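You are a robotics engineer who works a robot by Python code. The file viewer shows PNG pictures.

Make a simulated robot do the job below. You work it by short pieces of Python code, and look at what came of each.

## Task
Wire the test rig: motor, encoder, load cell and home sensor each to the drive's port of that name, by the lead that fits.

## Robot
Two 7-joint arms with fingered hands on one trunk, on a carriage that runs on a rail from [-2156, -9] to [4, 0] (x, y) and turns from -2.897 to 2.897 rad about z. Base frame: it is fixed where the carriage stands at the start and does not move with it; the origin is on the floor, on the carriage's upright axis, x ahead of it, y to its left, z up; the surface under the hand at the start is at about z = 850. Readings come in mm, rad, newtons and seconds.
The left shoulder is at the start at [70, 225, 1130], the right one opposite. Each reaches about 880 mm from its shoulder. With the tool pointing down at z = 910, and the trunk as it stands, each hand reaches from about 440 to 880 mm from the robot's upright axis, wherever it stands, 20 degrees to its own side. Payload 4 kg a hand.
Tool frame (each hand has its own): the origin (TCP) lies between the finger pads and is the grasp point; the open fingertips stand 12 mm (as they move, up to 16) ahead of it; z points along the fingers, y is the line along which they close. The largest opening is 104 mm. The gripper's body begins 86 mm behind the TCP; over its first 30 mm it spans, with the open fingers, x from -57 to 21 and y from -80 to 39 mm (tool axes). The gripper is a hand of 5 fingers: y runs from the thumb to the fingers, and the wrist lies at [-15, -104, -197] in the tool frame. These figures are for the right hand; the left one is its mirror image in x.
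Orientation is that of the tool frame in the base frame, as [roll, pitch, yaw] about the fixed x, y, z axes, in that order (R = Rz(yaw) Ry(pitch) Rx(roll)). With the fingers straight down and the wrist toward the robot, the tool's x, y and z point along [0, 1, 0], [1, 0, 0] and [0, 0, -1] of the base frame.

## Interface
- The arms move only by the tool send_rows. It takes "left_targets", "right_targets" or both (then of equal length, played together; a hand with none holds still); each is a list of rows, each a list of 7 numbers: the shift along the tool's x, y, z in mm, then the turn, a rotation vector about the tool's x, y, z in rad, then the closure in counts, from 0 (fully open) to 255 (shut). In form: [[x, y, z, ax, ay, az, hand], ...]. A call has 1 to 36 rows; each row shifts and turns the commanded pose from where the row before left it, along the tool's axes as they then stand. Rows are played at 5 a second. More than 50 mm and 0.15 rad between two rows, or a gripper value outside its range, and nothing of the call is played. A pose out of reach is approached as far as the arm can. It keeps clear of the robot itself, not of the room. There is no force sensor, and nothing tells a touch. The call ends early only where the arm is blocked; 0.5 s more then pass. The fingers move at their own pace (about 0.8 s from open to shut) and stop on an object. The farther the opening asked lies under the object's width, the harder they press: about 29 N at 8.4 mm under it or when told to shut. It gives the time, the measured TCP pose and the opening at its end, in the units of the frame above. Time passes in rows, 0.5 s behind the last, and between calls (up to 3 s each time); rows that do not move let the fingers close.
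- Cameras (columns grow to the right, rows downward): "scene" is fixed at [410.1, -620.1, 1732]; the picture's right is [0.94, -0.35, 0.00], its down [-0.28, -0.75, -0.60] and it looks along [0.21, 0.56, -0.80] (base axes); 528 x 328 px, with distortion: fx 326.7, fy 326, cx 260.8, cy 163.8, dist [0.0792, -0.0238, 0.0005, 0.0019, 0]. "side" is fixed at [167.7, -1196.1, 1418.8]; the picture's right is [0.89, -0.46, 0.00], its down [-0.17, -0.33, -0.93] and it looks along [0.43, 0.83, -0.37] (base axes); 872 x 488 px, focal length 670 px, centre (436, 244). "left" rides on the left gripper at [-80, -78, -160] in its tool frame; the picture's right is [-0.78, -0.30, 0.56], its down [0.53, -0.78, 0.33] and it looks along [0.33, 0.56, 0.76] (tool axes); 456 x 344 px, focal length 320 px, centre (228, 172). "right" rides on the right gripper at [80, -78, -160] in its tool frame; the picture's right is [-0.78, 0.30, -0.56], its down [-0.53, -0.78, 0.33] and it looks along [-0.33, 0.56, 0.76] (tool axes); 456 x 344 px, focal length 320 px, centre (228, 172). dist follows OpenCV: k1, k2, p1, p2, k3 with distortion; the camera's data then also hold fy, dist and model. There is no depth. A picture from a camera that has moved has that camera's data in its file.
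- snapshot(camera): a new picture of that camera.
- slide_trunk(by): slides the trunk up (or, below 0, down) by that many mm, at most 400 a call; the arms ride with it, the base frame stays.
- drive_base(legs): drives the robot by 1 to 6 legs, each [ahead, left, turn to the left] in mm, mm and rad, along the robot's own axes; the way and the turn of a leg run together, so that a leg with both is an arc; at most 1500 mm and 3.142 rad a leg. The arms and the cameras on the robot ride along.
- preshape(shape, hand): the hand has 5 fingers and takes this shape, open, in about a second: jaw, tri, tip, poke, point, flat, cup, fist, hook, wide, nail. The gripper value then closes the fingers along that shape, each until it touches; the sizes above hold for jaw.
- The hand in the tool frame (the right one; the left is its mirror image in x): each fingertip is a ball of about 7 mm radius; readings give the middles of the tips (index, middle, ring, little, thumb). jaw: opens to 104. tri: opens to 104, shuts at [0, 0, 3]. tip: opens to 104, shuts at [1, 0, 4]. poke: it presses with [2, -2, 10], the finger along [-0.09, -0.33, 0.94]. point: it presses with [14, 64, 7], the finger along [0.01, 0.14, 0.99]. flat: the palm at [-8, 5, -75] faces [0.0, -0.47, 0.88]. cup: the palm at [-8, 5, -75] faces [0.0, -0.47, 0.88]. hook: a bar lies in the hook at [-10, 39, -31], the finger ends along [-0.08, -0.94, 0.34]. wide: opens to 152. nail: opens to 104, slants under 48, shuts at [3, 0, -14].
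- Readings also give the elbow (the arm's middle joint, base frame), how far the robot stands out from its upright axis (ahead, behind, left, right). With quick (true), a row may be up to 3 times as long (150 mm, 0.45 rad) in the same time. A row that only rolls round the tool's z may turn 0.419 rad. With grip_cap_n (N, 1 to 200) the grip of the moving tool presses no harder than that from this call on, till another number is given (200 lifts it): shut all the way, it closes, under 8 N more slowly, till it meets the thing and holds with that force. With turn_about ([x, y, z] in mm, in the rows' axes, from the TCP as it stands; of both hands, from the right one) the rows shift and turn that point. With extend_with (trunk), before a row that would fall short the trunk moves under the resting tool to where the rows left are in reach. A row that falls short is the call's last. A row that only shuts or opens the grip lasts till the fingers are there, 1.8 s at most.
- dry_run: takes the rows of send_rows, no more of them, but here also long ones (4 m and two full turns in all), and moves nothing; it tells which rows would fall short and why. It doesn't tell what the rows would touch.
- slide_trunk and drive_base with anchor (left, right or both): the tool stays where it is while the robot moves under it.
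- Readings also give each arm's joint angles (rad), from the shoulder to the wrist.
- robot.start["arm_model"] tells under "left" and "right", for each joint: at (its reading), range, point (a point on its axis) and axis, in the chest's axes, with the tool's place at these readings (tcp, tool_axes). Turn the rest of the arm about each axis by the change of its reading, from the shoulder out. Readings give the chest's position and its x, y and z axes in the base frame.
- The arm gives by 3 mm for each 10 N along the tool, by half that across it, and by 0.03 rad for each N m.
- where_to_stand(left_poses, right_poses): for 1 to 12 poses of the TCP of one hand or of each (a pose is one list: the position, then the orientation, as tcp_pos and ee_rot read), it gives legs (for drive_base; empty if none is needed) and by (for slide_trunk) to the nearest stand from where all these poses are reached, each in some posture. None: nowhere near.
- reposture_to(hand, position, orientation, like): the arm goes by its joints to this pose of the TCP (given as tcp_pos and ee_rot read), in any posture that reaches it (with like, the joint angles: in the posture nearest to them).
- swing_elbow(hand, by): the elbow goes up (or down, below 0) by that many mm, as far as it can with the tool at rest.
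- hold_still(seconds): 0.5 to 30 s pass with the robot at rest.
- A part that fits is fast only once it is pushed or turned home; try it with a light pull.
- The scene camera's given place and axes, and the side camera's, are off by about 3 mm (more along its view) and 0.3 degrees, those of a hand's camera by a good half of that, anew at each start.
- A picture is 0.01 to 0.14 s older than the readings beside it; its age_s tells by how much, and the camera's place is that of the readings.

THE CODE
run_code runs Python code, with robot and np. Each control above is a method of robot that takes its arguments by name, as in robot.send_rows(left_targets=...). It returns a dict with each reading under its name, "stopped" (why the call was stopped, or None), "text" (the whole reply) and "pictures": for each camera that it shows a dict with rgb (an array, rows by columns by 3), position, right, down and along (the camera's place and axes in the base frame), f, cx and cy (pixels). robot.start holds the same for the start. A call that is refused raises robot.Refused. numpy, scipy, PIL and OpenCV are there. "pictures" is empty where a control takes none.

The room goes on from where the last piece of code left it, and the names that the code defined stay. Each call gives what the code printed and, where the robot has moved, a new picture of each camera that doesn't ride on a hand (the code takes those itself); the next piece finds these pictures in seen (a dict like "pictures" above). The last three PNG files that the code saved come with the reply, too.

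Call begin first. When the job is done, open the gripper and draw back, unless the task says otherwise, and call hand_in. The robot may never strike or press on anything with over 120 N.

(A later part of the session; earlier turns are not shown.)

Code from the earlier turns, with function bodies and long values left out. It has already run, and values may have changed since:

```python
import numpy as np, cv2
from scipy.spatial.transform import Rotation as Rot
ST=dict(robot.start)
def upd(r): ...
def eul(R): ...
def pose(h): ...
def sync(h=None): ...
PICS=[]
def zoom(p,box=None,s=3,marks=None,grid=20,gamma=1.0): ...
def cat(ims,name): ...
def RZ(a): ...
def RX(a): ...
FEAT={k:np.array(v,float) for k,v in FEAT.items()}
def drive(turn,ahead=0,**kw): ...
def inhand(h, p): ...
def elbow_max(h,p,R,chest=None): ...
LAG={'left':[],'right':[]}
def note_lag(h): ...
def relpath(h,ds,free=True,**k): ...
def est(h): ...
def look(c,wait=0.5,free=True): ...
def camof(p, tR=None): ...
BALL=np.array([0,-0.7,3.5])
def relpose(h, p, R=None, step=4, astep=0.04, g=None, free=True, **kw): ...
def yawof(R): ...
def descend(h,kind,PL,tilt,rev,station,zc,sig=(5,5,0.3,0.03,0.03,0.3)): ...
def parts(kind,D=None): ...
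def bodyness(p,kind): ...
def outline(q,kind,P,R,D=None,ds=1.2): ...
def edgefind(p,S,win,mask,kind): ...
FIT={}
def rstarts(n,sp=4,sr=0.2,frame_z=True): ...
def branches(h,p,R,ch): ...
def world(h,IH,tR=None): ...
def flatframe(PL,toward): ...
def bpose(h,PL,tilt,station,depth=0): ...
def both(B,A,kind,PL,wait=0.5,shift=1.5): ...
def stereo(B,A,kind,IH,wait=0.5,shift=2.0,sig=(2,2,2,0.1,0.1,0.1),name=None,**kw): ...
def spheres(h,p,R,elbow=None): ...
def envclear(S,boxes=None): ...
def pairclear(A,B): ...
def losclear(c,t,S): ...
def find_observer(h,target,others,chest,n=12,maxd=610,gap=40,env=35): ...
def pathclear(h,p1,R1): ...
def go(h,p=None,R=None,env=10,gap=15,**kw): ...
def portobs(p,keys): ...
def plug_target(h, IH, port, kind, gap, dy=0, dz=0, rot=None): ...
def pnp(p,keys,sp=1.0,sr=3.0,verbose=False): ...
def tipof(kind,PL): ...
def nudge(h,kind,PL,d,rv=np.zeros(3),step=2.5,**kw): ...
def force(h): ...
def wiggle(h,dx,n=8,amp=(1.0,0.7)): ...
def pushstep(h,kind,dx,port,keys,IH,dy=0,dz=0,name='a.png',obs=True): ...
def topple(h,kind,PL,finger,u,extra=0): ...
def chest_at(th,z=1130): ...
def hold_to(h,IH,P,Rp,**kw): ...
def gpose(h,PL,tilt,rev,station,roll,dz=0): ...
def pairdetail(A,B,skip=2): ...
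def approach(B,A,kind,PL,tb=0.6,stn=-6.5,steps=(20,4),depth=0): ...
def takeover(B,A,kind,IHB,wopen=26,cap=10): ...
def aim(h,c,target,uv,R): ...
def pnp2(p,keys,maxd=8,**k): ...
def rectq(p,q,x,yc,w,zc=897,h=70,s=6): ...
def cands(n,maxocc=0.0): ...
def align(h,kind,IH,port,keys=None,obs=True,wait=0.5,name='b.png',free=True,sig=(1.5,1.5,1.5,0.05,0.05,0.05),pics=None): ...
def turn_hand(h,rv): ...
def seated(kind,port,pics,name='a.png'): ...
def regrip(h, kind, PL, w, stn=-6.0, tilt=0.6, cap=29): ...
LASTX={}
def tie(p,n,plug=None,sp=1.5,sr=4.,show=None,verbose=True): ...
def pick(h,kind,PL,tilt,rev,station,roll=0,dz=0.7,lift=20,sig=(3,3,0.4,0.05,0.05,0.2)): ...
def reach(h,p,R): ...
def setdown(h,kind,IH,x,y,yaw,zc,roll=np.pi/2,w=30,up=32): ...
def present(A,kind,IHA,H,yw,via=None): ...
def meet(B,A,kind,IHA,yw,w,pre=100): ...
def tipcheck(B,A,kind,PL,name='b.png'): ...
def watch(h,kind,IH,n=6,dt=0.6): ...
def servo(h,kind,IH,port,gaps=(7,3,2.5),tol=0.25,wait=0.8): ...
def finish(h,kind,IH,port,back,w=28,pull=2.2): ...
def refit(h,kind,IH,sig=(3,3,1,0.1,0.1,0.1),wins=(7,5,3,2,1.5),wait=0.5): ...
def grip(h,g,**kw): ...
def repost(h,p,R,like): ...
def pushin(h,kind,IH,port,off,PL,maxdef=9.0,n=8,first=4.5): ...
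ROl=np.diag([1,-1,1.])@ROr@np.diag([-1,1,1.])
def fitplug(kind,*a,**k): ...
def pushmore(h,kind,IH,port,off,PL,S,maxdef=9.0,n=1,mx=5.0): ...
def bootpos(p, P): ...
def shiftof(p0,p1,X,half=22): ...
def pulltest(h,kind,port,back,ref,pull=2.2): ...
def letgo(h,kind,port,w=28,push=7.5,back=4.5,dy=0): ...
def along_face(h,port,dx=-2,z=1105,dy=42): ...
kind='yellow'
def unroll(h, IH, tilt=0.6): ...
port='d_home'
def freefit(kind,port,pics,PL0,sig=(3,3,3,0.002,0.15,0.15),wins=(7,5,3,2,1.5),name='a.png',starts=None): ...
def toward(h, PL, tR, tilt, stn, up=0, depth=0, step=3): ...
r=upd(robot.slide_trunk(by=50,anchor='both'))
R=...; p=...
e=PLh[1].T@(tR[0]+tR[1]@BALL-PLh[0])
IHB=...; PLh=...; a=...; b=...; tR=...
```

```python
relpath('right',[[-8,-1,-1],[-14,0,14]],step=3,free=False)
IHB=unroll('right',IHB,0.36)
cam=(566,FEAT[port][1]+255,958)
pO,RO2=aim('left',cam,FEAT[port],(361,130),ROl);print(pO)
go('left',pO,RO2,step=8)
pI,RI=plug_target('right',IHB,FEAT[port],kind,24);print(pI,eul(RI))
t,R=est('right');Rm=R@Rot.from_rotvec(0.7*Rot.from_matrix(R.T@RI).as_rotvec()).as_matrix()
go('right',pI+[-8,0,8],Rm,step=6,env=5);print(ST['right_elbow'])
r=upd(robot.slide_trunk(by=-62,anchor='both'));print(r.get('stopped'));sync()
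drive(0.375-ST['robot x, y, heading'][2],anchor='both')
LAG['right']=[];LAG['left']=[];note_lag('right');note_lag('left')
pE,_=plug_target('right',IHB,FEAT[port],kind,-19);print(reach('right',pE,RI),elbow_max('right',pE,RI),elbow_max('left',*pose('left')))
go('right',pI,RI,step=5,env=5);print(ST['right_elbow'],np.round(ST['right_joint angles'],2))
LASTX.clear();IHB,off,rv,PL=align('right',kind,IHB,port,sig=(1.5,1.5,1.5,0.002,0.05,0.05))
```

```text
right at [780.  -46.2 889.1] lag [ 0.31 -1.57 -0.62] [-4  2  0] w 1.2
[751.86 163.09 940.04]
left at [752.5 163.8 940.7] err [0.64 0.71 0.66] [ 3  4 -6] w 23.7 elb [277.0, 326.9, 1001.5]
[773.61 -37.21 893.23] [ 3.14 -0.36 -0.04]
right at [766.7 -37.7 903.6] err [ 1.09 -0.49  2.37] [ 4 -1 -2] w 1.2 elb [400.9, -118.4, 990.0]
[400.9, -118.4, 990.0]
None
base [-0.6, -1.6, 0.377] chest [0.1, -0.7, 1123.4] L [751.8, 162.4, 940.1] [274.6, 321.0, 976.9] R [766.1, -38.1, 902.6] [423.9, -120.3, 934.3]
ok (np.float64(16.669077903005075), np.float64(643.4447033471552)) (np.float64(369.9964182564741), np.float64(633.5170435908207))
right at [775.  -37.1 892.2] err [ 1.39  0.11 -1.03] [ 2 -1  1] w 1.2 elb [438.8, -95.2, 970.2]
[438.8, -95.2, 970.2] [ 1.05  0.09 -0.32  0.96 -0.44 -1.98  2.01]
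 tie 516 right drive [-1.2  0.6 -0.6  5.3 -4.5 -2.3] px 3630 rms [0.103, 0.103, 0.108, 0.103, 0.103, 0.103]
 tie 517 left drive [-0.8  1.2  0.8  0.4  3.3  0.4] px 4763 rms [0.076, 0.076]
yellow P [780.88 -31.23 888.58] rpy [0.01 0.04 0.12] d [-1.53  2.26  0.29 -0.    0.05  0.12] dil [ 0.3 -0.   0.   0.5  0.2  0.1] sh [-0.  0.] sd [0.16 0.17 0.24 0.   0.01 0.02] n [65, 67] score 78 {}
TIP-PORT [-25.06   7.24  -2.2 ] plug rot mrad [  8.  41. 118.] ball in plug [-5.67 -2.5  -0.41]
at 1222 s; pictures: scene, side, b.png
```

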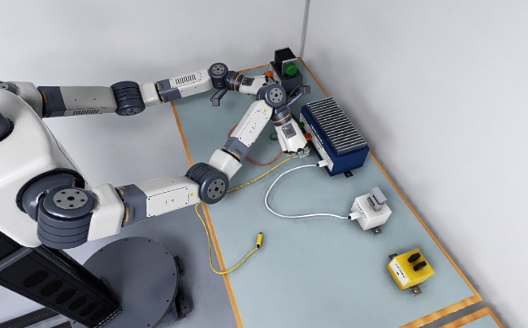

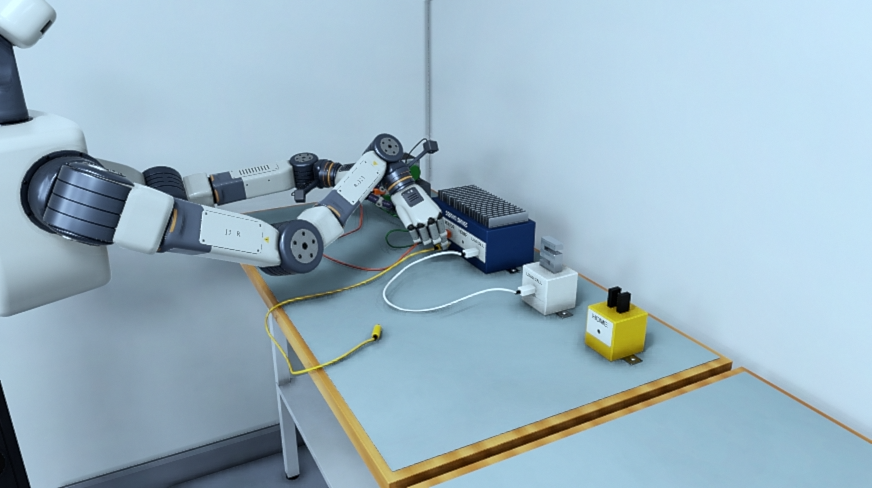

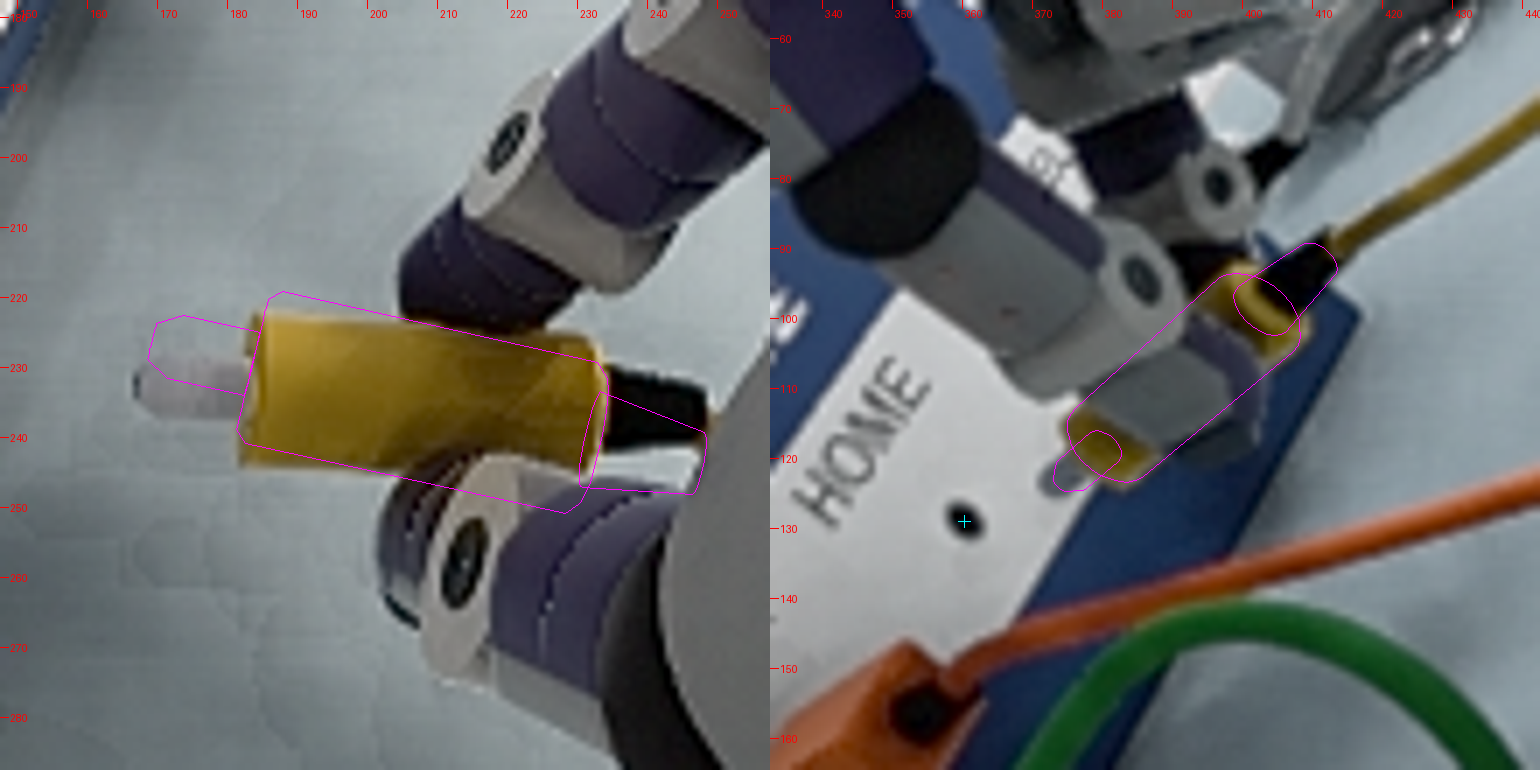

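```python
print(np.array(ST['right_fingertips'])[[0,4]].tolist(),ST['right_width'])
IH2=(IHB[0],IHB[1]@RZ(0.18))
IHB,off,rv,PL=align('right',kind,IH2,port,sig=(1.5,1.5,1.5,0.002,0.05,0.1),pics=PICS[-2:])
IH2=watch('right',kind,IHB,n=6)
```

```text
[[4.4, 8.2, 5.2], [-2.4, -13.5, 2.0]] 1.2
 tie 516 right drive [-1.2  0.6 -0.6  5.3 -4.5 -2.3] px 3630 rms [0.103, 0.103, 0.108, 0.103, 0.103, 0.103]
 tie 517 left drive [-0.7  1.2  0.8  0.3  3.4  0.3] px 4696 rms [0.076, 0.076]
yellow P [780.6  -31.6  888.44] rpy [ 0.01 -0.    0.3 ] d [-0.28 -0.37 -0.14  0.   -0.04  0.01] dil [-0.4 -0.1 -0.1  0.5  0.2 -0.2] sh [ 0. -0.] sd [0.14 0.12 0.23 0.   0.01 0.01] n [128, 84] score 154 {}
TIP-PORT [-26.25  11.18  -1.36] plug rot mrad [  6.  -0. 305.] ball in plug [-5.66 -1.13 -0.05]
 [-0.04 -0.22  0.34] [ 4.79 -3.75  5.23] 89 1.2 [[4.4, 8.2, 5.2], [-2.4, -13.5, 2.0]]
 [-0.04 -0.21  0.34] [ 5.3  -3.99  5.21] 89 1.2 [[4.4, 8.2, 5.2], [-2.4, -13.5, 2.0]]
 [-0.04 -0.2   0.33] [ 5.43 -4.08  5.12] 89 1.2 [[4.4, 8.2, 5.2], [-2.4, -13.5, 2.0]]
 [-0.03 -0.19  0.33] [ 5.53 -4.14  5.03] 90 1.2 [[4.4, 8.2, 5.2], [-2.4, -13.5, 2.0]]
 [-0.02 -0.19  0.31] [ 5.67 -4.18  4.95] 90 0.6 [[4.4, 8.2, 5.2], [-2.4, -13.5, 2.0]]
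 [-0.02 -0.2   0.3 ] [ 5.76 -4.32  4.94] 90 0.5 [[4.4, 8.2, 5.2], [-2.4, -13.5, 2.0]]
at 1226 s; pictures: scene, side, b.png
```

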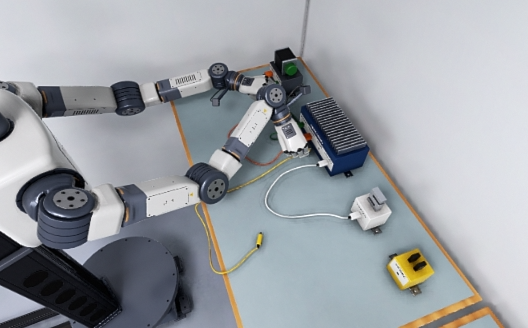

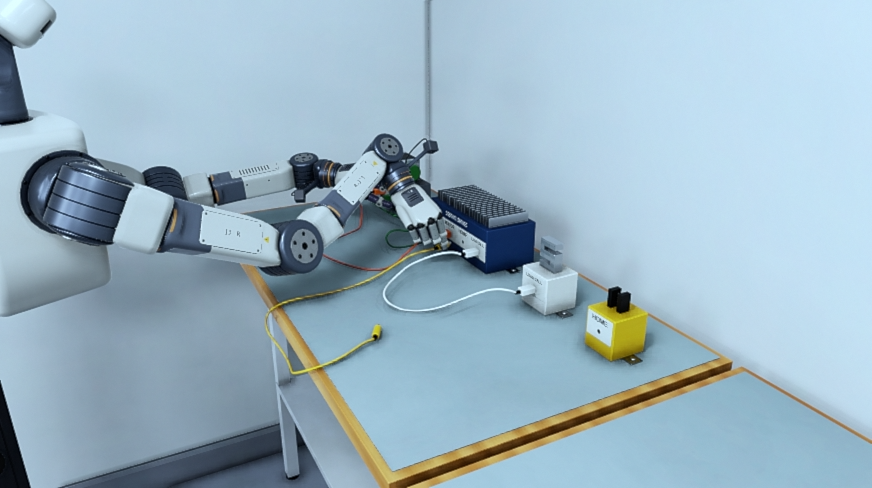

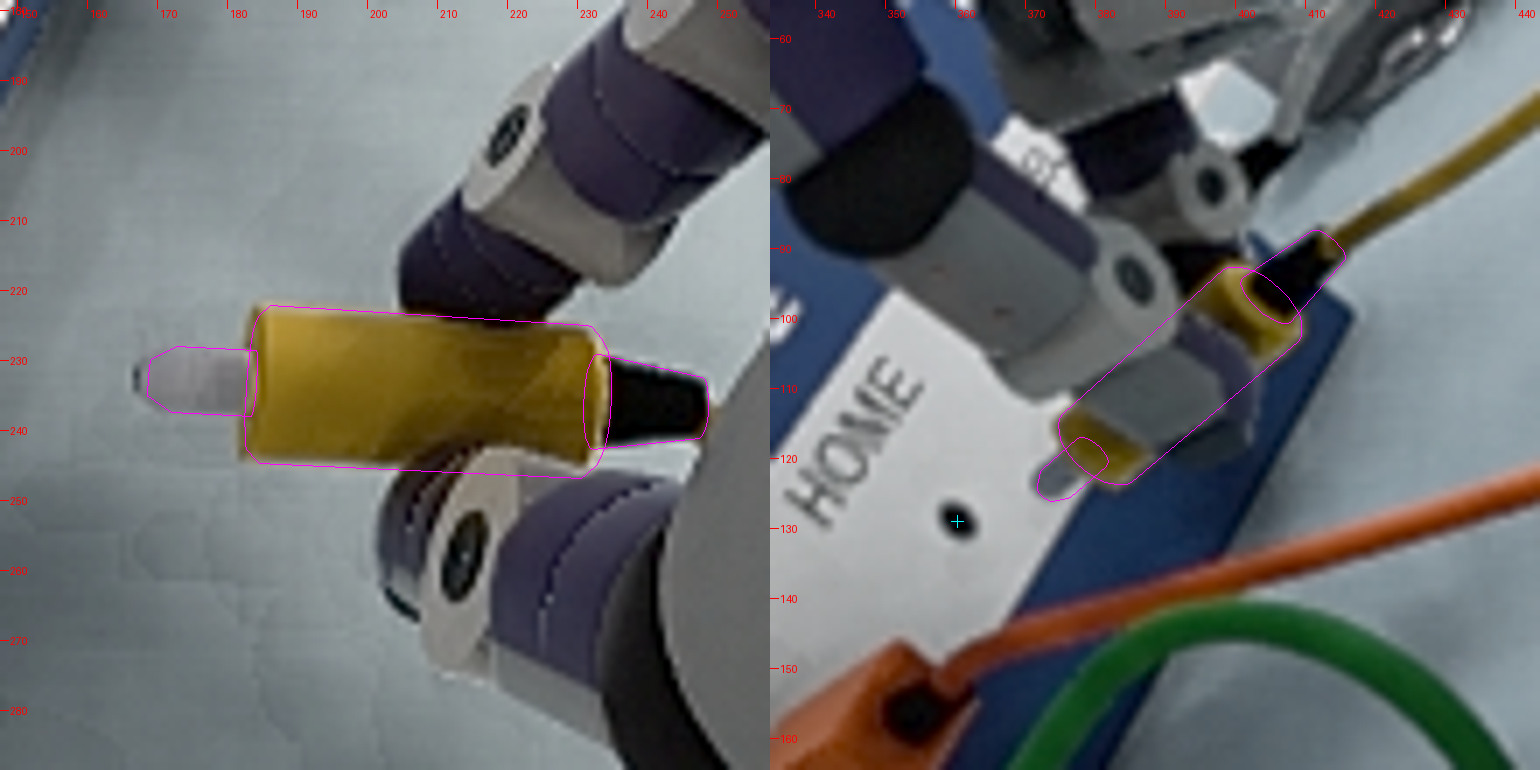

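```python
grip('right',255,grip_cap_n=5)
IH2=watch('right',kind,IHB,n=5)
IHB,off,rv,PL=align('right',kind,IH2,port,sig=(1.5,1.5,1.5,0.002,0.05,0.1))
```

```text
right width 0.0 tips [[1.7, 5.1, 4.4], [-7.9, -3.4, -58.6], [-25.3, -5.1, -65.5], [-36.9, -5.1, -71.1], [-2.2, -16.7, 4.2]]
 settled 0.0
 [-0.01 -0.26  0.26] [ 4.26 -7.15  5.59] 67 0.0 [[1.7, 5.1, 4.4], [-3.9, -16.7, 4.2]]
 [-0.01 -0.28  0.26] [ 4.32 -7.18  5.61] 77 0.0 [[1.7, 5.1, 4.4], [-3.9, -16.7, 4.2]]
 [-0.01 -0.28  0.27] [ 4.27 -7.18  5.62] 74 0.0 [[1.7, 5.1, 4.4], [-3.9, -16.7, 4.2]]
 [-0.   -0.29  0.27] [ 4.28 -7.16  5.63] 77 0.0 [[1.7, 5.1, 4.4], [-3.9, -16.7, 4.2]]
 [ 0.   -0.3   0.28] [ 4.27 -7.15  5.64] 77 0.0 [[1.7, 5.1, 4.4], [-3.9, -16.7, 4.2]]
 tie 529 right drive [-1.1  0.3 -0.8  5.7 -4.4 -2.8] px 3638 rms [0.103, 0.103, 0.108, 0.103, 0.103, 0.103]
 tie 530 left drive [-1.   1.   0.8  0.2  3.5  0.5] px 4693 rms [0.078, 0.078]
yellow P [780.08 -28.5  887.35] rpy [0.05 0.03 0.2 ] d [-0.43 -0.3  -0.59 -0.    0.11 -0.03] dil [-0.4 -0.  -0.2  0.5  0.1 -0.1] sh [ 0.1 -0.2] sd [0.15 0.12 0.23 0.   0.01 0.01] n [104, 79] score 124 {}
TIP-PORT [-26.16  11.86  -3.16] plug rot mrad [ 50.  34. 198.] ball in plug [-5.68 -4.9   1.09]
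at 1230 s; pictures: scene, side, b.png
```

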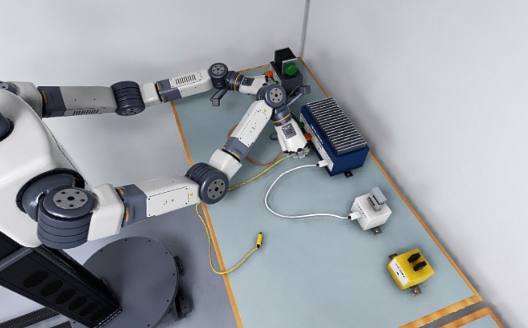

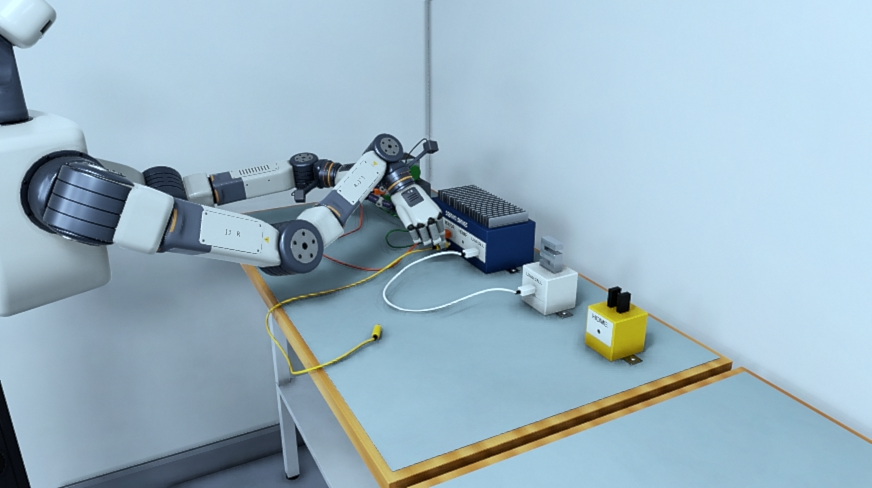

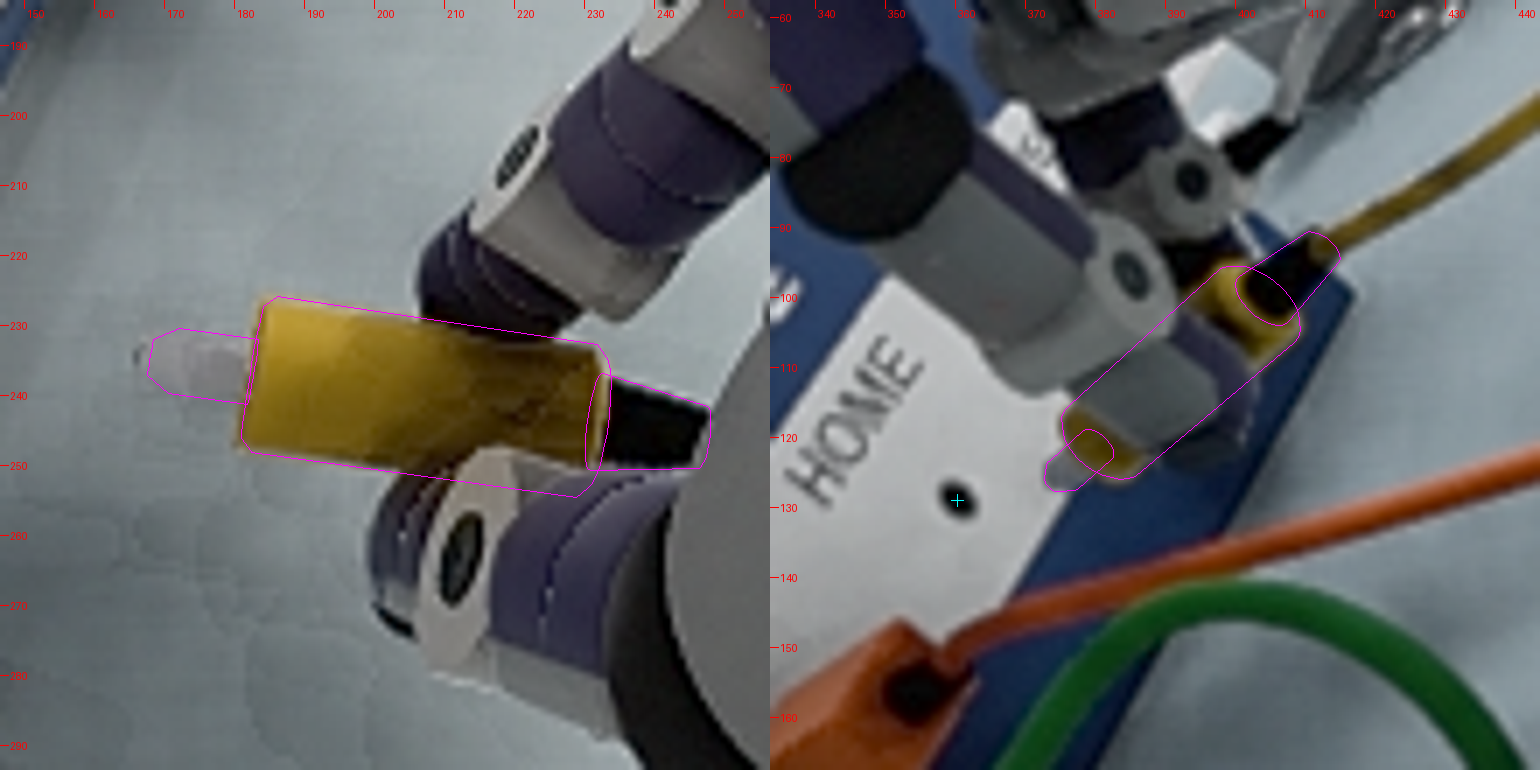

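```python
def wt(n=3,dt=0.7):
    global IHB,off,rv,PL
    import io,contextlib
    for i in range(n):
        with contextlib.redirect_stdout(io.StringIO()):
            a=look('right',dt);b=look('left',0)
            q=inhand('right',a);I2=fitplug(kind,[(a,q)],*IHB,sig=(2,2,0.7,.002,.03,.15),wins=(7,5,3,2,1.5),verbose=False)
            IHB,off,rv,PL=align('right',kind,I2,port,sig=(1.5,1.5,1.5,0.002,0.05,0.1),pics=[a,b])
        print('off',off,'rot',(rv*1000).round(),'ball',IHB[1].T@(BALL-IHB[0]),round(FIT['score']),np.array(ST['right_fingertips'])[[0,4]].tolist(),ST['right_width'])
grip('right',255,grip_cap_n=10);wt(3)
if abs((IHB[1].T@(BALL-IHB[0]))[2])<1.5:
    grip('right',255,grip_cap_n=14);wt(4)
```

```text
right width 0.0 tips [[2.3, 4.9, 3.2], [-7.9, -3.4, -58.6], [-24.3, -3.6, -64.7], [-36.9, -5.3, -70.4], [-6.7, -16.5, 2.3]]
 settled 0.0
off [-28.87  16.43  -4.13] rot [-17.  59. 367.] ball [-5.28 -5.18  0.95] 148 [[2.3, 4.9, 3.2], [-6.4, -15.8, 3.0]] 0.0
off [-28.75  16.26  -4.14] rot [-14.  59. 361.] ball [-5.3  -5.17  0.98] 147 [[2.3, 4.9, 3.2], [-6.4, -15.8, 3.0]] 0.0
off [-28.7   16.2   -4.11] rot [-13.  59. 359.] ball [-5.31 -5.15  0.96] 147 [[2.3, 4.9, 3.2], [-6.4, -15.8, 3.0]] 0.0
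right width 0.0 tips [[2.7, 4.1, 4.0], [-7.5, -2.0, -59.1], [-24.3, -3.6, -64.7], [-36.9, -5.3, -70.4], [-5.1, -15.5, 3.5]]
 settled 0.0
off [-28.32  16.4   -3.55] rot [-25.  45. 385.] ball [-5.81 -4.49  0.58] 148 [[2.7, 4.1, 4.0], [-5.5, -15.3, 2.5]] 0.0
off [-28.21  16.24  -3.6 ] rot [-22.  46. 379.] ball [-5.82 -4.47  0.61] 149 [[2.7, 4.1, 4.0], [-4.9, -15.7, 3.7]] 0.0
off [-28.21  16.22  -3.6 ] rot [-22.  45. 379.] ball [-5.83 -4.46  0.63] 146 [[2.7, 4.1, 4.0], [-4.9, -15.7, 3.7]] 0.0
off [-28.2   16.2   -3.61] rot [-22.  46. 378.] ball [-5.83 -4.45  0.64] 147 [[2.7, 4.1, 4.0], [-4.9, -15.7, 3.7]] 0.0
at 1237 s; pictures: scene, side, b.png
```

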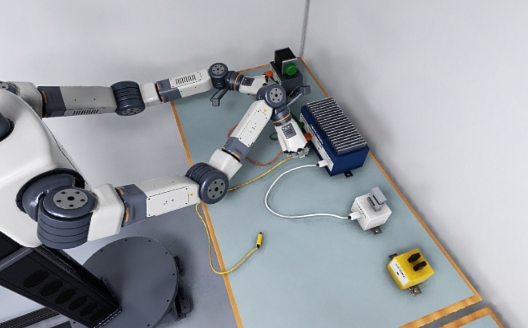

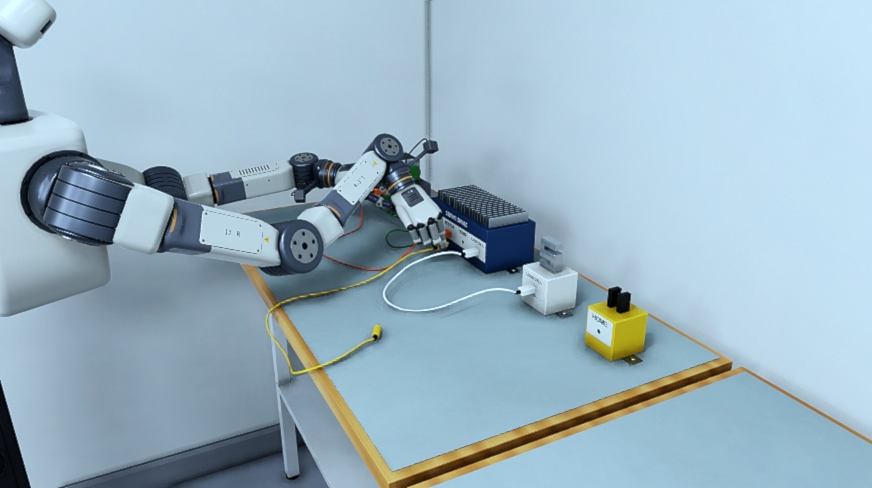

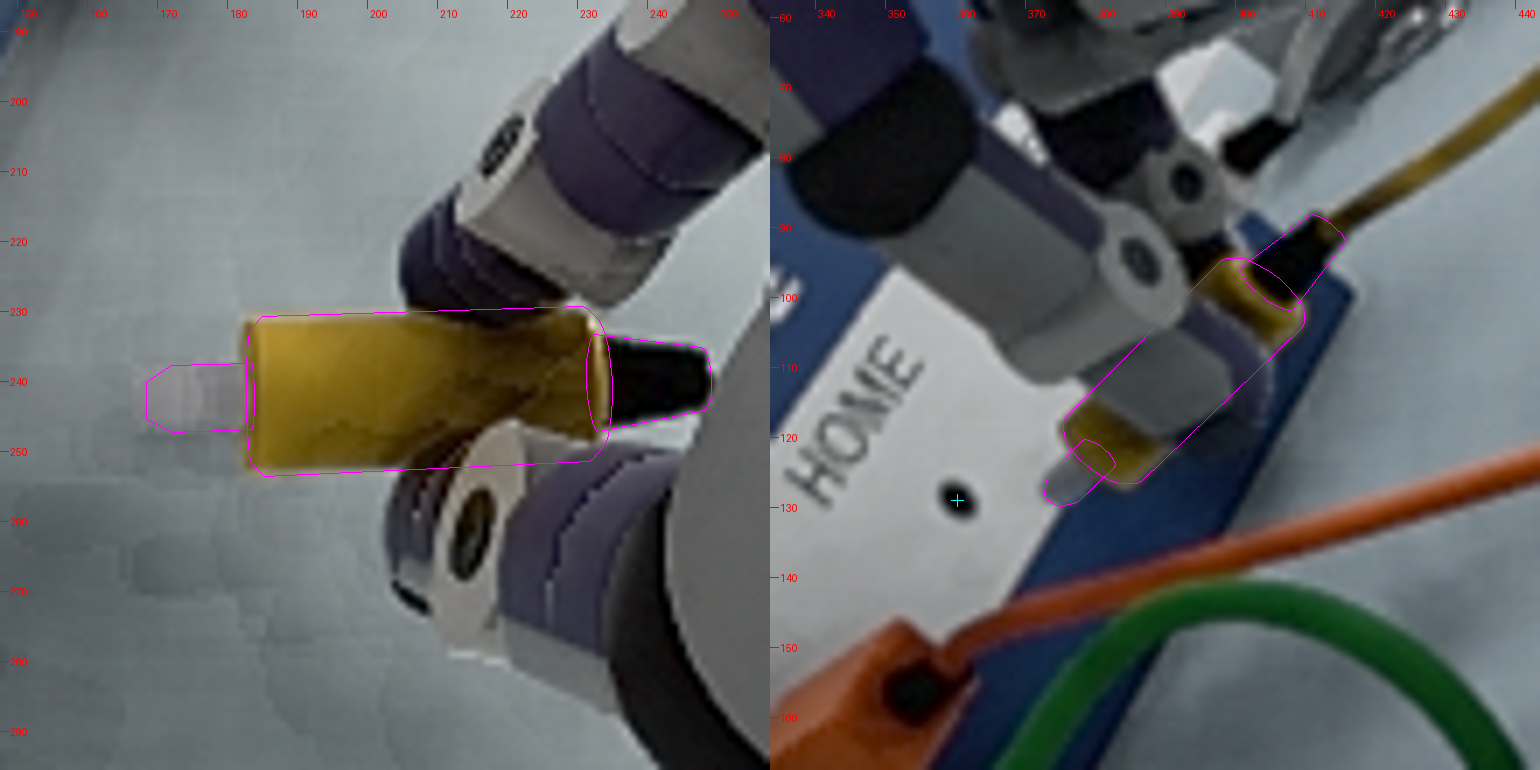

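```python
IHB=unroll('right',IHB,0.4)
for yw in (0,0.1,0.15,0.2):
  for rl in (0,0.1):
    rot=RZ(yw)@RX(rl);pE,RE=plug_target('right',IHB,FEAT[port],kind,-19,rot=rot);pS,_=plug_target('right',IHB,FEAT[port],kind,-9,rot=rot)
    print(yw,rl,eul(RE).round(2),[round(elbow_max('right',pE,RE,chest_at(th,1123))[1]) for th in (0.38,0.45,0.5,0.55,0.6)],'env',round(envclear(spheres('right',pS,RE)),1))
for cx in (566,545,525,505):
    pO,RO2=aim('left',(cx,FEAT[port][1]+262,958),FEAT[port],(361,130),ROl)
    print(cx,pO,[np.round(elbow_max('left',pO,RO2,chest_at(th,1123))).tolist() for th in (0.38,0.45,0.5,0.55,0.6)],round(pairclear(spheres('left',pO,RO2),spheres('right',*plug_target('right',IHB,FEAT[port],kind,20,rot=RZ(0.1))))))
```

```text
0 0 [ 3.14 -0.43 -0.41] [685, 669, 658, 648, 637] env 4.5
0 0.1 [-3.04 -0.38 -0.45] [677, 661, 650, 640, 629] env 4.5
0.1 0 [ 3.14 -0.43 -0.31] [670, 655, 644, 633, 622] env 5.3
0.1 0.1 [-3.04 -0.38 -0.35] [664, 648, 637, 627, 617] env 5.2
0.15 0 [ 3.14 -0.43 -0.26] [663, 647, 636, 626, 615] env 5.5
0.15 0.1 [-3.04 -0.38 -0.3 ] [658, 642, 631, 621, 610] env 5.5
0.2 0 [ 3.14 -0.43 -0.21] [656, 640, 629, 619, 608] env 5.8
0.2 0.1 [-3.04 -0.38 -0.25] [651, 636, 625, 614, 604] env 5.7
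566 [751.11 167.59 940.27] [[369.0, 636.0], [333.0, 652.0], [277.0, 663.0], [275.0, 675.0], [273.0, 686.0]] 27
545 [732.32 174.51 942.01] [[404.0, 612.0], [382.0, 628.0], [362.0, 639.0], [335.0, 651.0], [275.0, 662.0]] 35
525 [714.05 180.69 943.55] [[429.0, 589.0], [411.0, 605.0], [396.0, 617.0], [379.0, 628.0], [359.0, 640.0]] 44
505 [695.46 186.48 945.  ] [[449.0, 567.0], [434.0, 583.0], [422.0, 595.0], [408.0, 606.0], [393.0, 617.0]] 52
at 1237 s; pictures: none, as the robot has not moved
```

```python
pO,RO2=aim('left',(527,FEAT[port][1]+262,956),FEAT[port],(361,130),ROl)
go('left',pO,RO2,step=8)
drive(0.55-ST['robot x, y, heading'][2],anchor='both')
if ST['robot x, y, heading'][2]<0.52: drive(0.55-ST['robot x, y, heading'][2],anchor='both')
LAG['right']=[];LAG['left']=[];note_lag('right');note_lag('left');LASTX.clear()
wt(1)
pI,RI=plug_target('right',IHB,FEAT[port],kind,18,rot=RZ(0.05))
pS,_=plug_target('right',IHB,FEAT[port],kind,-9,rot=RZ(0.05));S_=spheres('right',pS,RI)
print([(i,S_[i].round().tolist(),round(envclear(S_[i:i+1]))) for i in range(len(S_)) if envclear(S_[i:i+1])<20])
go('right',pI,RI,step=4,env=5,gap=10);print(ST['right_elbow'],np.round(ST['right_joint angles'],2))
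LASTX.clear();wt(2)
cat([zoom(PICS[-2],s=2),zoom(PICS[-1],s=2)],'a.png')
```

```text
left at [718.2 180.6 943.1] err [2.26 0.55 0.85] [-1 -2  1] w 23.7 elb [238.3, 361.8, 937.0]
base [0.4, 2.9, 0.551] chest [0.1, -0.6, 1123.5] L [719.1, 181.3, 943.7] [234.6, 317.2, 969.2] R [776.6, -36.5, 893.2] [442.9, -64.5, 925.7]
off [-26.85  15.35  -3.73] rot [ 37.  43. 336.] ball [-6.09 -4.4   0.93] 139 [[2.7, 4.1, 4.0], [-4.9, -15.7, 3.7]] 0.0
[(0, [804.0, -56.0, 891.0, 10.0], 15), (1, [813.0, -28.0, 891.0, 10.0], 6), (3, [809.0, -15.0, 910.0, 12.0], 8), (7, [796.0, 6.0, 953.0, 25.0], 8)]
right at [778.2 -42.3 892.9] err [-2.17 -0.59 -1.06] [ 0 -2  0] w 0.0 elb [446.6, -27.5, 954.7]
[446.6, -27.5, 954.7] [ 1.    0.08  0.12  0.98 -0.92 -2.01  2.06]
off [-19.81   0.85  -1.51] rot [ 6. -5. 39.] ball [-6.12 -4.05  1.52] 136 [[2.7, 4.1, 4.0], [-4.2, -16.6, 4.3]] 0.0
off [-19.84   0.72  -1.7 ] rot [ 5. -1. 37.] ball [-6.09 -3.97  1.72] 136 [[2.7, 4.1, 4.0], [-4.2, -16.6, 4.3]] 0.0
at 1244 s; pictures: scene, side, b.png, a.png
```

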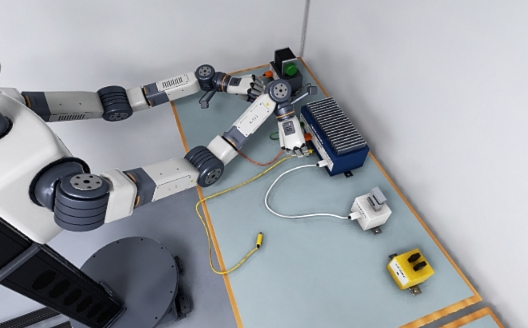

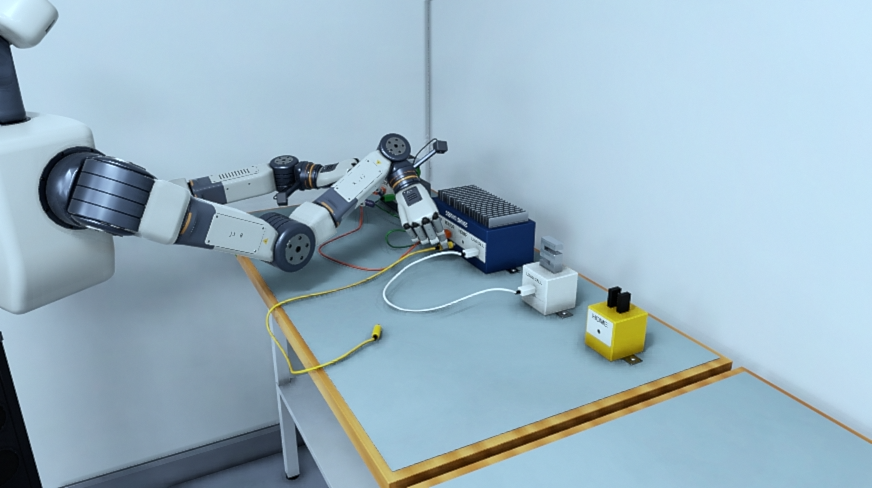

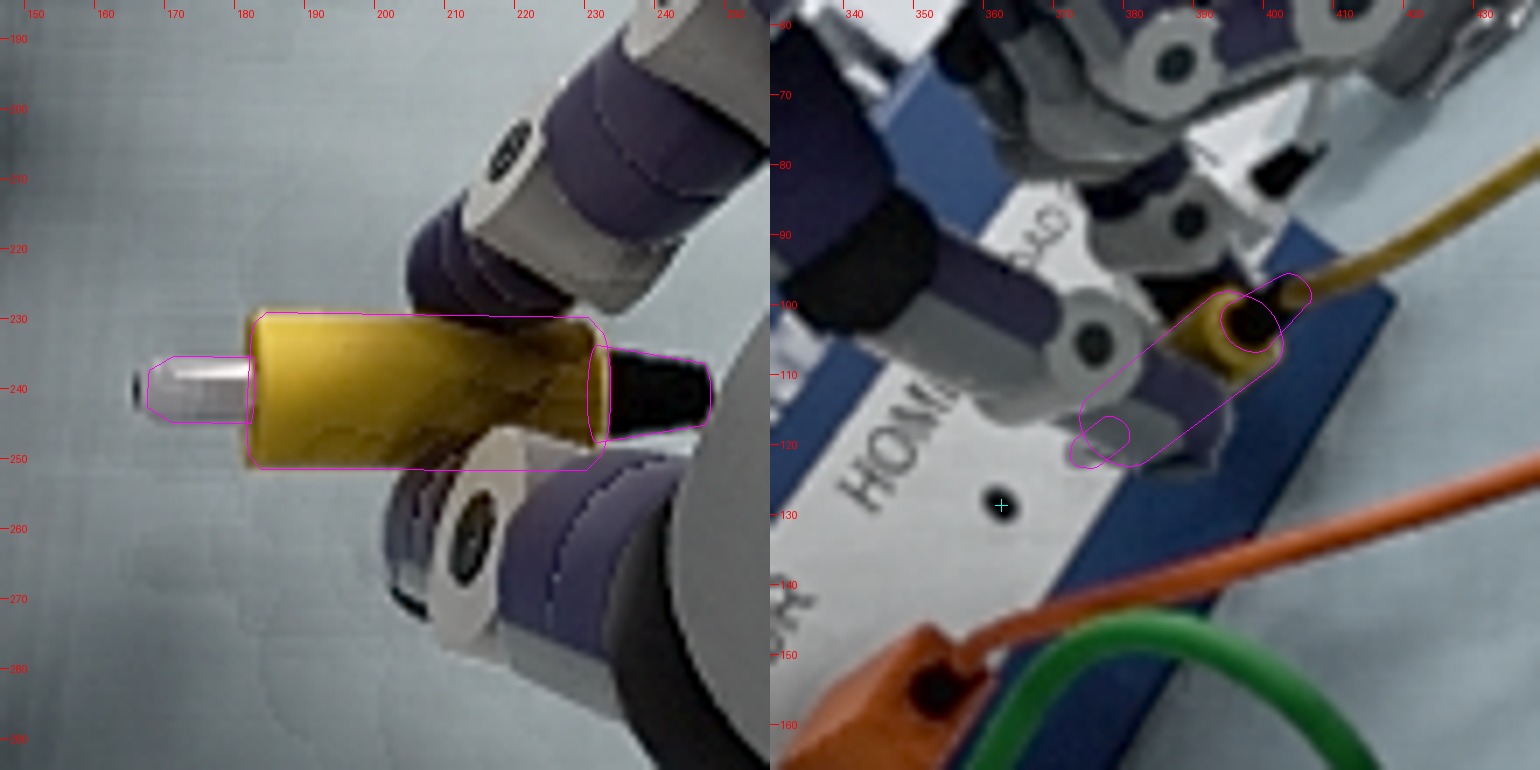

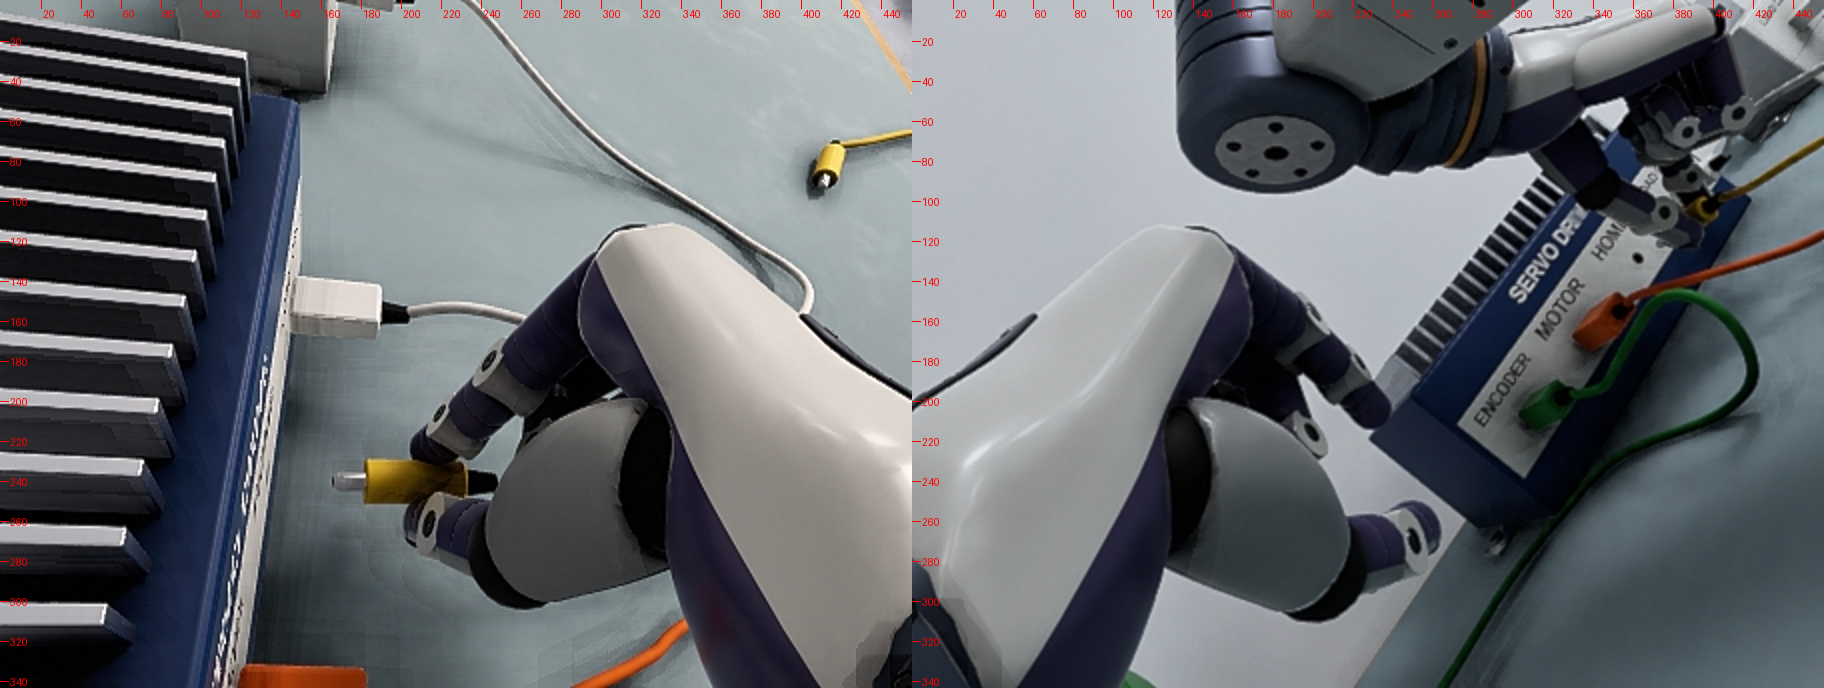

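```python
_tie0=tie;FIXX={}
def tie(p,n,*a,**k):
    if p['cam'] in FIXX:
        x=FIXX[p['cam']];q0=camof(p);q=dict(q0);E=Rot.from_rotvec(x[3:]/1000).as_matrix();q['position']=q0['position']+x[:3]
        for kk in('right','down','along'): q[kk]=E@q0[kk]
        return q
    return _tie0(p,n,*a,**k)
xs=[]
for i in range(3):
    IHB,off,rv,PL=align('right',kind,IHB,port,sig=(1.5,1.5,1.5,0.002,0.05,0.1),wait=0.7);xs.append(LASTX['right'].copy())
print(camof(PICS[-2])['position']);print(np.round(xs,1))
FIXX['right']=np.mean(xs,0)
for g in (11,6,4):
    nudge('right',kind,PL,np.array([-g,0,0])-off,-(rv-[rv[0],0,0.02])*np.array([0,0.7,0.7]),step=2)
    IHB,off,rv,PL=align('right',kind,IHB,port,sig=(1.5,1.5,1.5,0.002,0.05,0.1),wait=0.9)
cat([zoom(PICS[-2],s=2),zoom(PICS[-1],s=2)],'a.png')
```

```text
tie 551 right drive [-1.   1.4  0.4  3.  -6.4 -2.4] px 1950 rms [0.098, 0.098, 0.098, 0.099, 0.104, 0.098]
 tie 552 left drive [-1.2  1.1  0.5 -0.   3.  -0. ] px 3688 rms [0.082, 0.082]
yellow P [785.92 -35.83 887.97] rpy [0.01 0.   0.04] d [-0.03  0.01  0.03 -0.    0.   -0.  ] dil [-0.1 -0.   0.   0.5  0.  -0.1] sh [ 0.  -0.1] sd [0.15 0.15 0.35 0.   0.02 0.01] n [118, 53] score 133 {}
TIP-PORT [-19.85   0.7   -1.91] plug rot mrad [ 5.  3. 36.] ball in plug [-6.06 -3.99  1.67]
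 tie 553 right drive [-0.9  1.3 -0.1  3.  -6.  -2.5] px 1952 rms [0.095, 0.095, 0.096, 0.096, 0.101, 0.095]
 tie 554 left drive [-1.   1.2  0.4 -0.1  2.6 -0.3] px 3681 rms [0.081, 0.081]
yellow P [786.03 -35.82 887.91] rpy [0.01 0.   0.04] d [ 0.06  0.13  0.43  0.    0.   -0.  ] dil [-0.1 -0.1 -0.   0.5  0.  -0.1] sh [ 0.  -0.1] sd [0.15 0.15 0.36 0.   0.02 0.01] n [120, 54] score 132 {}
TIP-PORT [-19.74   0.69  -2.  ] plug rot mrad [ 5.  4. 35.] ball in plug [-6.12 -4.13  1.24]
 tie 555 right drive [-1.   1.3  0.2  3.4 -6.3 -2.6] px 1949 rms [0.096, 0.096, 0.097, 0.097, 0.102, 0.096]
 tie 556 left drive [-1.   1.2  0.4 -0.   2.6 -0.4] px 3674 rms [0.08, 0.08]
yellow P [785.95 -35.82 887.97] rpy [0.01 0.   0.04] d [-0.04 -0.08 -0.22  0.   -0.    0.  ] dil [-0.1 -0.3  0.   0.5  0.  -0.1] sh [ 0.  -0.1] sd [0.15 0.15 0.35 0.   0.02 0.01] n [120, 54] score 133 {}
TIP-PORT [-19.82   0.71  -1.91] plug rot mrad [ 6.  3. 36.] ball in plug [-6.08 -4.04  1.46]
[ 811.92   31.66 1071.94]
[[-1.   1.4  0.4  3.  -6.4 -2.4]
 [-0.9  1.3 -0.1  3.  -6.  -2.5]
 [-1.   1.3  0.2  3.4 -6.3 -2.6]]
right at [787.4 -43.3 896. ] dlag [ 0.14 -0.72  1.29] [0 1 4] w 0.0
 tie 558 left drive [-1.1  0.9  0.5  0.2  2.7  0.5] px 3515 rms [0.085, 0.085, 0.085, 0.085, 0.085, 0.085]
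yellow P [794.98 -36.98 890.04] rpy [ 0.01 -0.   -0.01] d [ 0.08 -0.55 -0.04  0.   -0.   -0.03] dil [-0.1  0.   0.   0.4  0.  -0.1] sh [ 0.  -0.1] sd [0.15 0.16 0.39 0.   0.02 0.01] n [116, 50] score 124 {}
TIP-PORT [-10.78  -1.48   0.3 ] plug rot mrad [ 5. -4. -7.] ball in plug [-6.02 -3.69  1.53]
right at [792.9 -42.4 895. ] dlag [ 0.59 -0.53  0.24] [ 0  0 -2] w 0.0
 tie 560 left drive [-1.2  0.7  0.5  0.7  2.   1.7] px 3348 rms [0.086, 0.086, 0.086, 0.086, 0.086, 0.086]
yellow P [798.25 -35.49 890.44] rpy [ 0.01 -0.    0.17] d [-1.76  0.67  0.4   0.   -0.    0.16] dil [-0.2  0.   0.1  0.2 -0.  -0.1] sh [-0.   0.1] sd [0.16 0.15 0.33 0.   0.02 0.01] n [122, 41] score 105 {}
TIP-PORT [-7.84  4.12  0.67] plug rot mrad [  5.  -2. 167.] ball in plug [-4.9  -3.67  1.13]
right at [795.  -43.1 893.5] dlag [-0.44  0.05 -0.86] [ 0 -1  2] w 0.0
 tie 562 left drive [-1.2  0.6  0.7  0.8  2.7  1.8] px 3213 rms [0.085, 0.085]
yellow P [802.9  -38.34 888.63] rpy [ 0.01 -0.01 -0.11] d [ 1.24 -1.19 -1.17  0.   -0.01 -0.18] dil [-0.2 -0.1 -0.   0.4  0.  -0. ] sh [ 0. -0.] sd [0.19 0.2  0.49 0.   0.03 0.01] n [101, 44] score 84 {}
TIP-PORT [-3.01 -5.31 -1.04] plug rot mrad [   6.   -7. -111.] ball in plug [-5.52 -3.41  2.34]
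at 1254 s; pictures: scene, side, b.png, a.png
```

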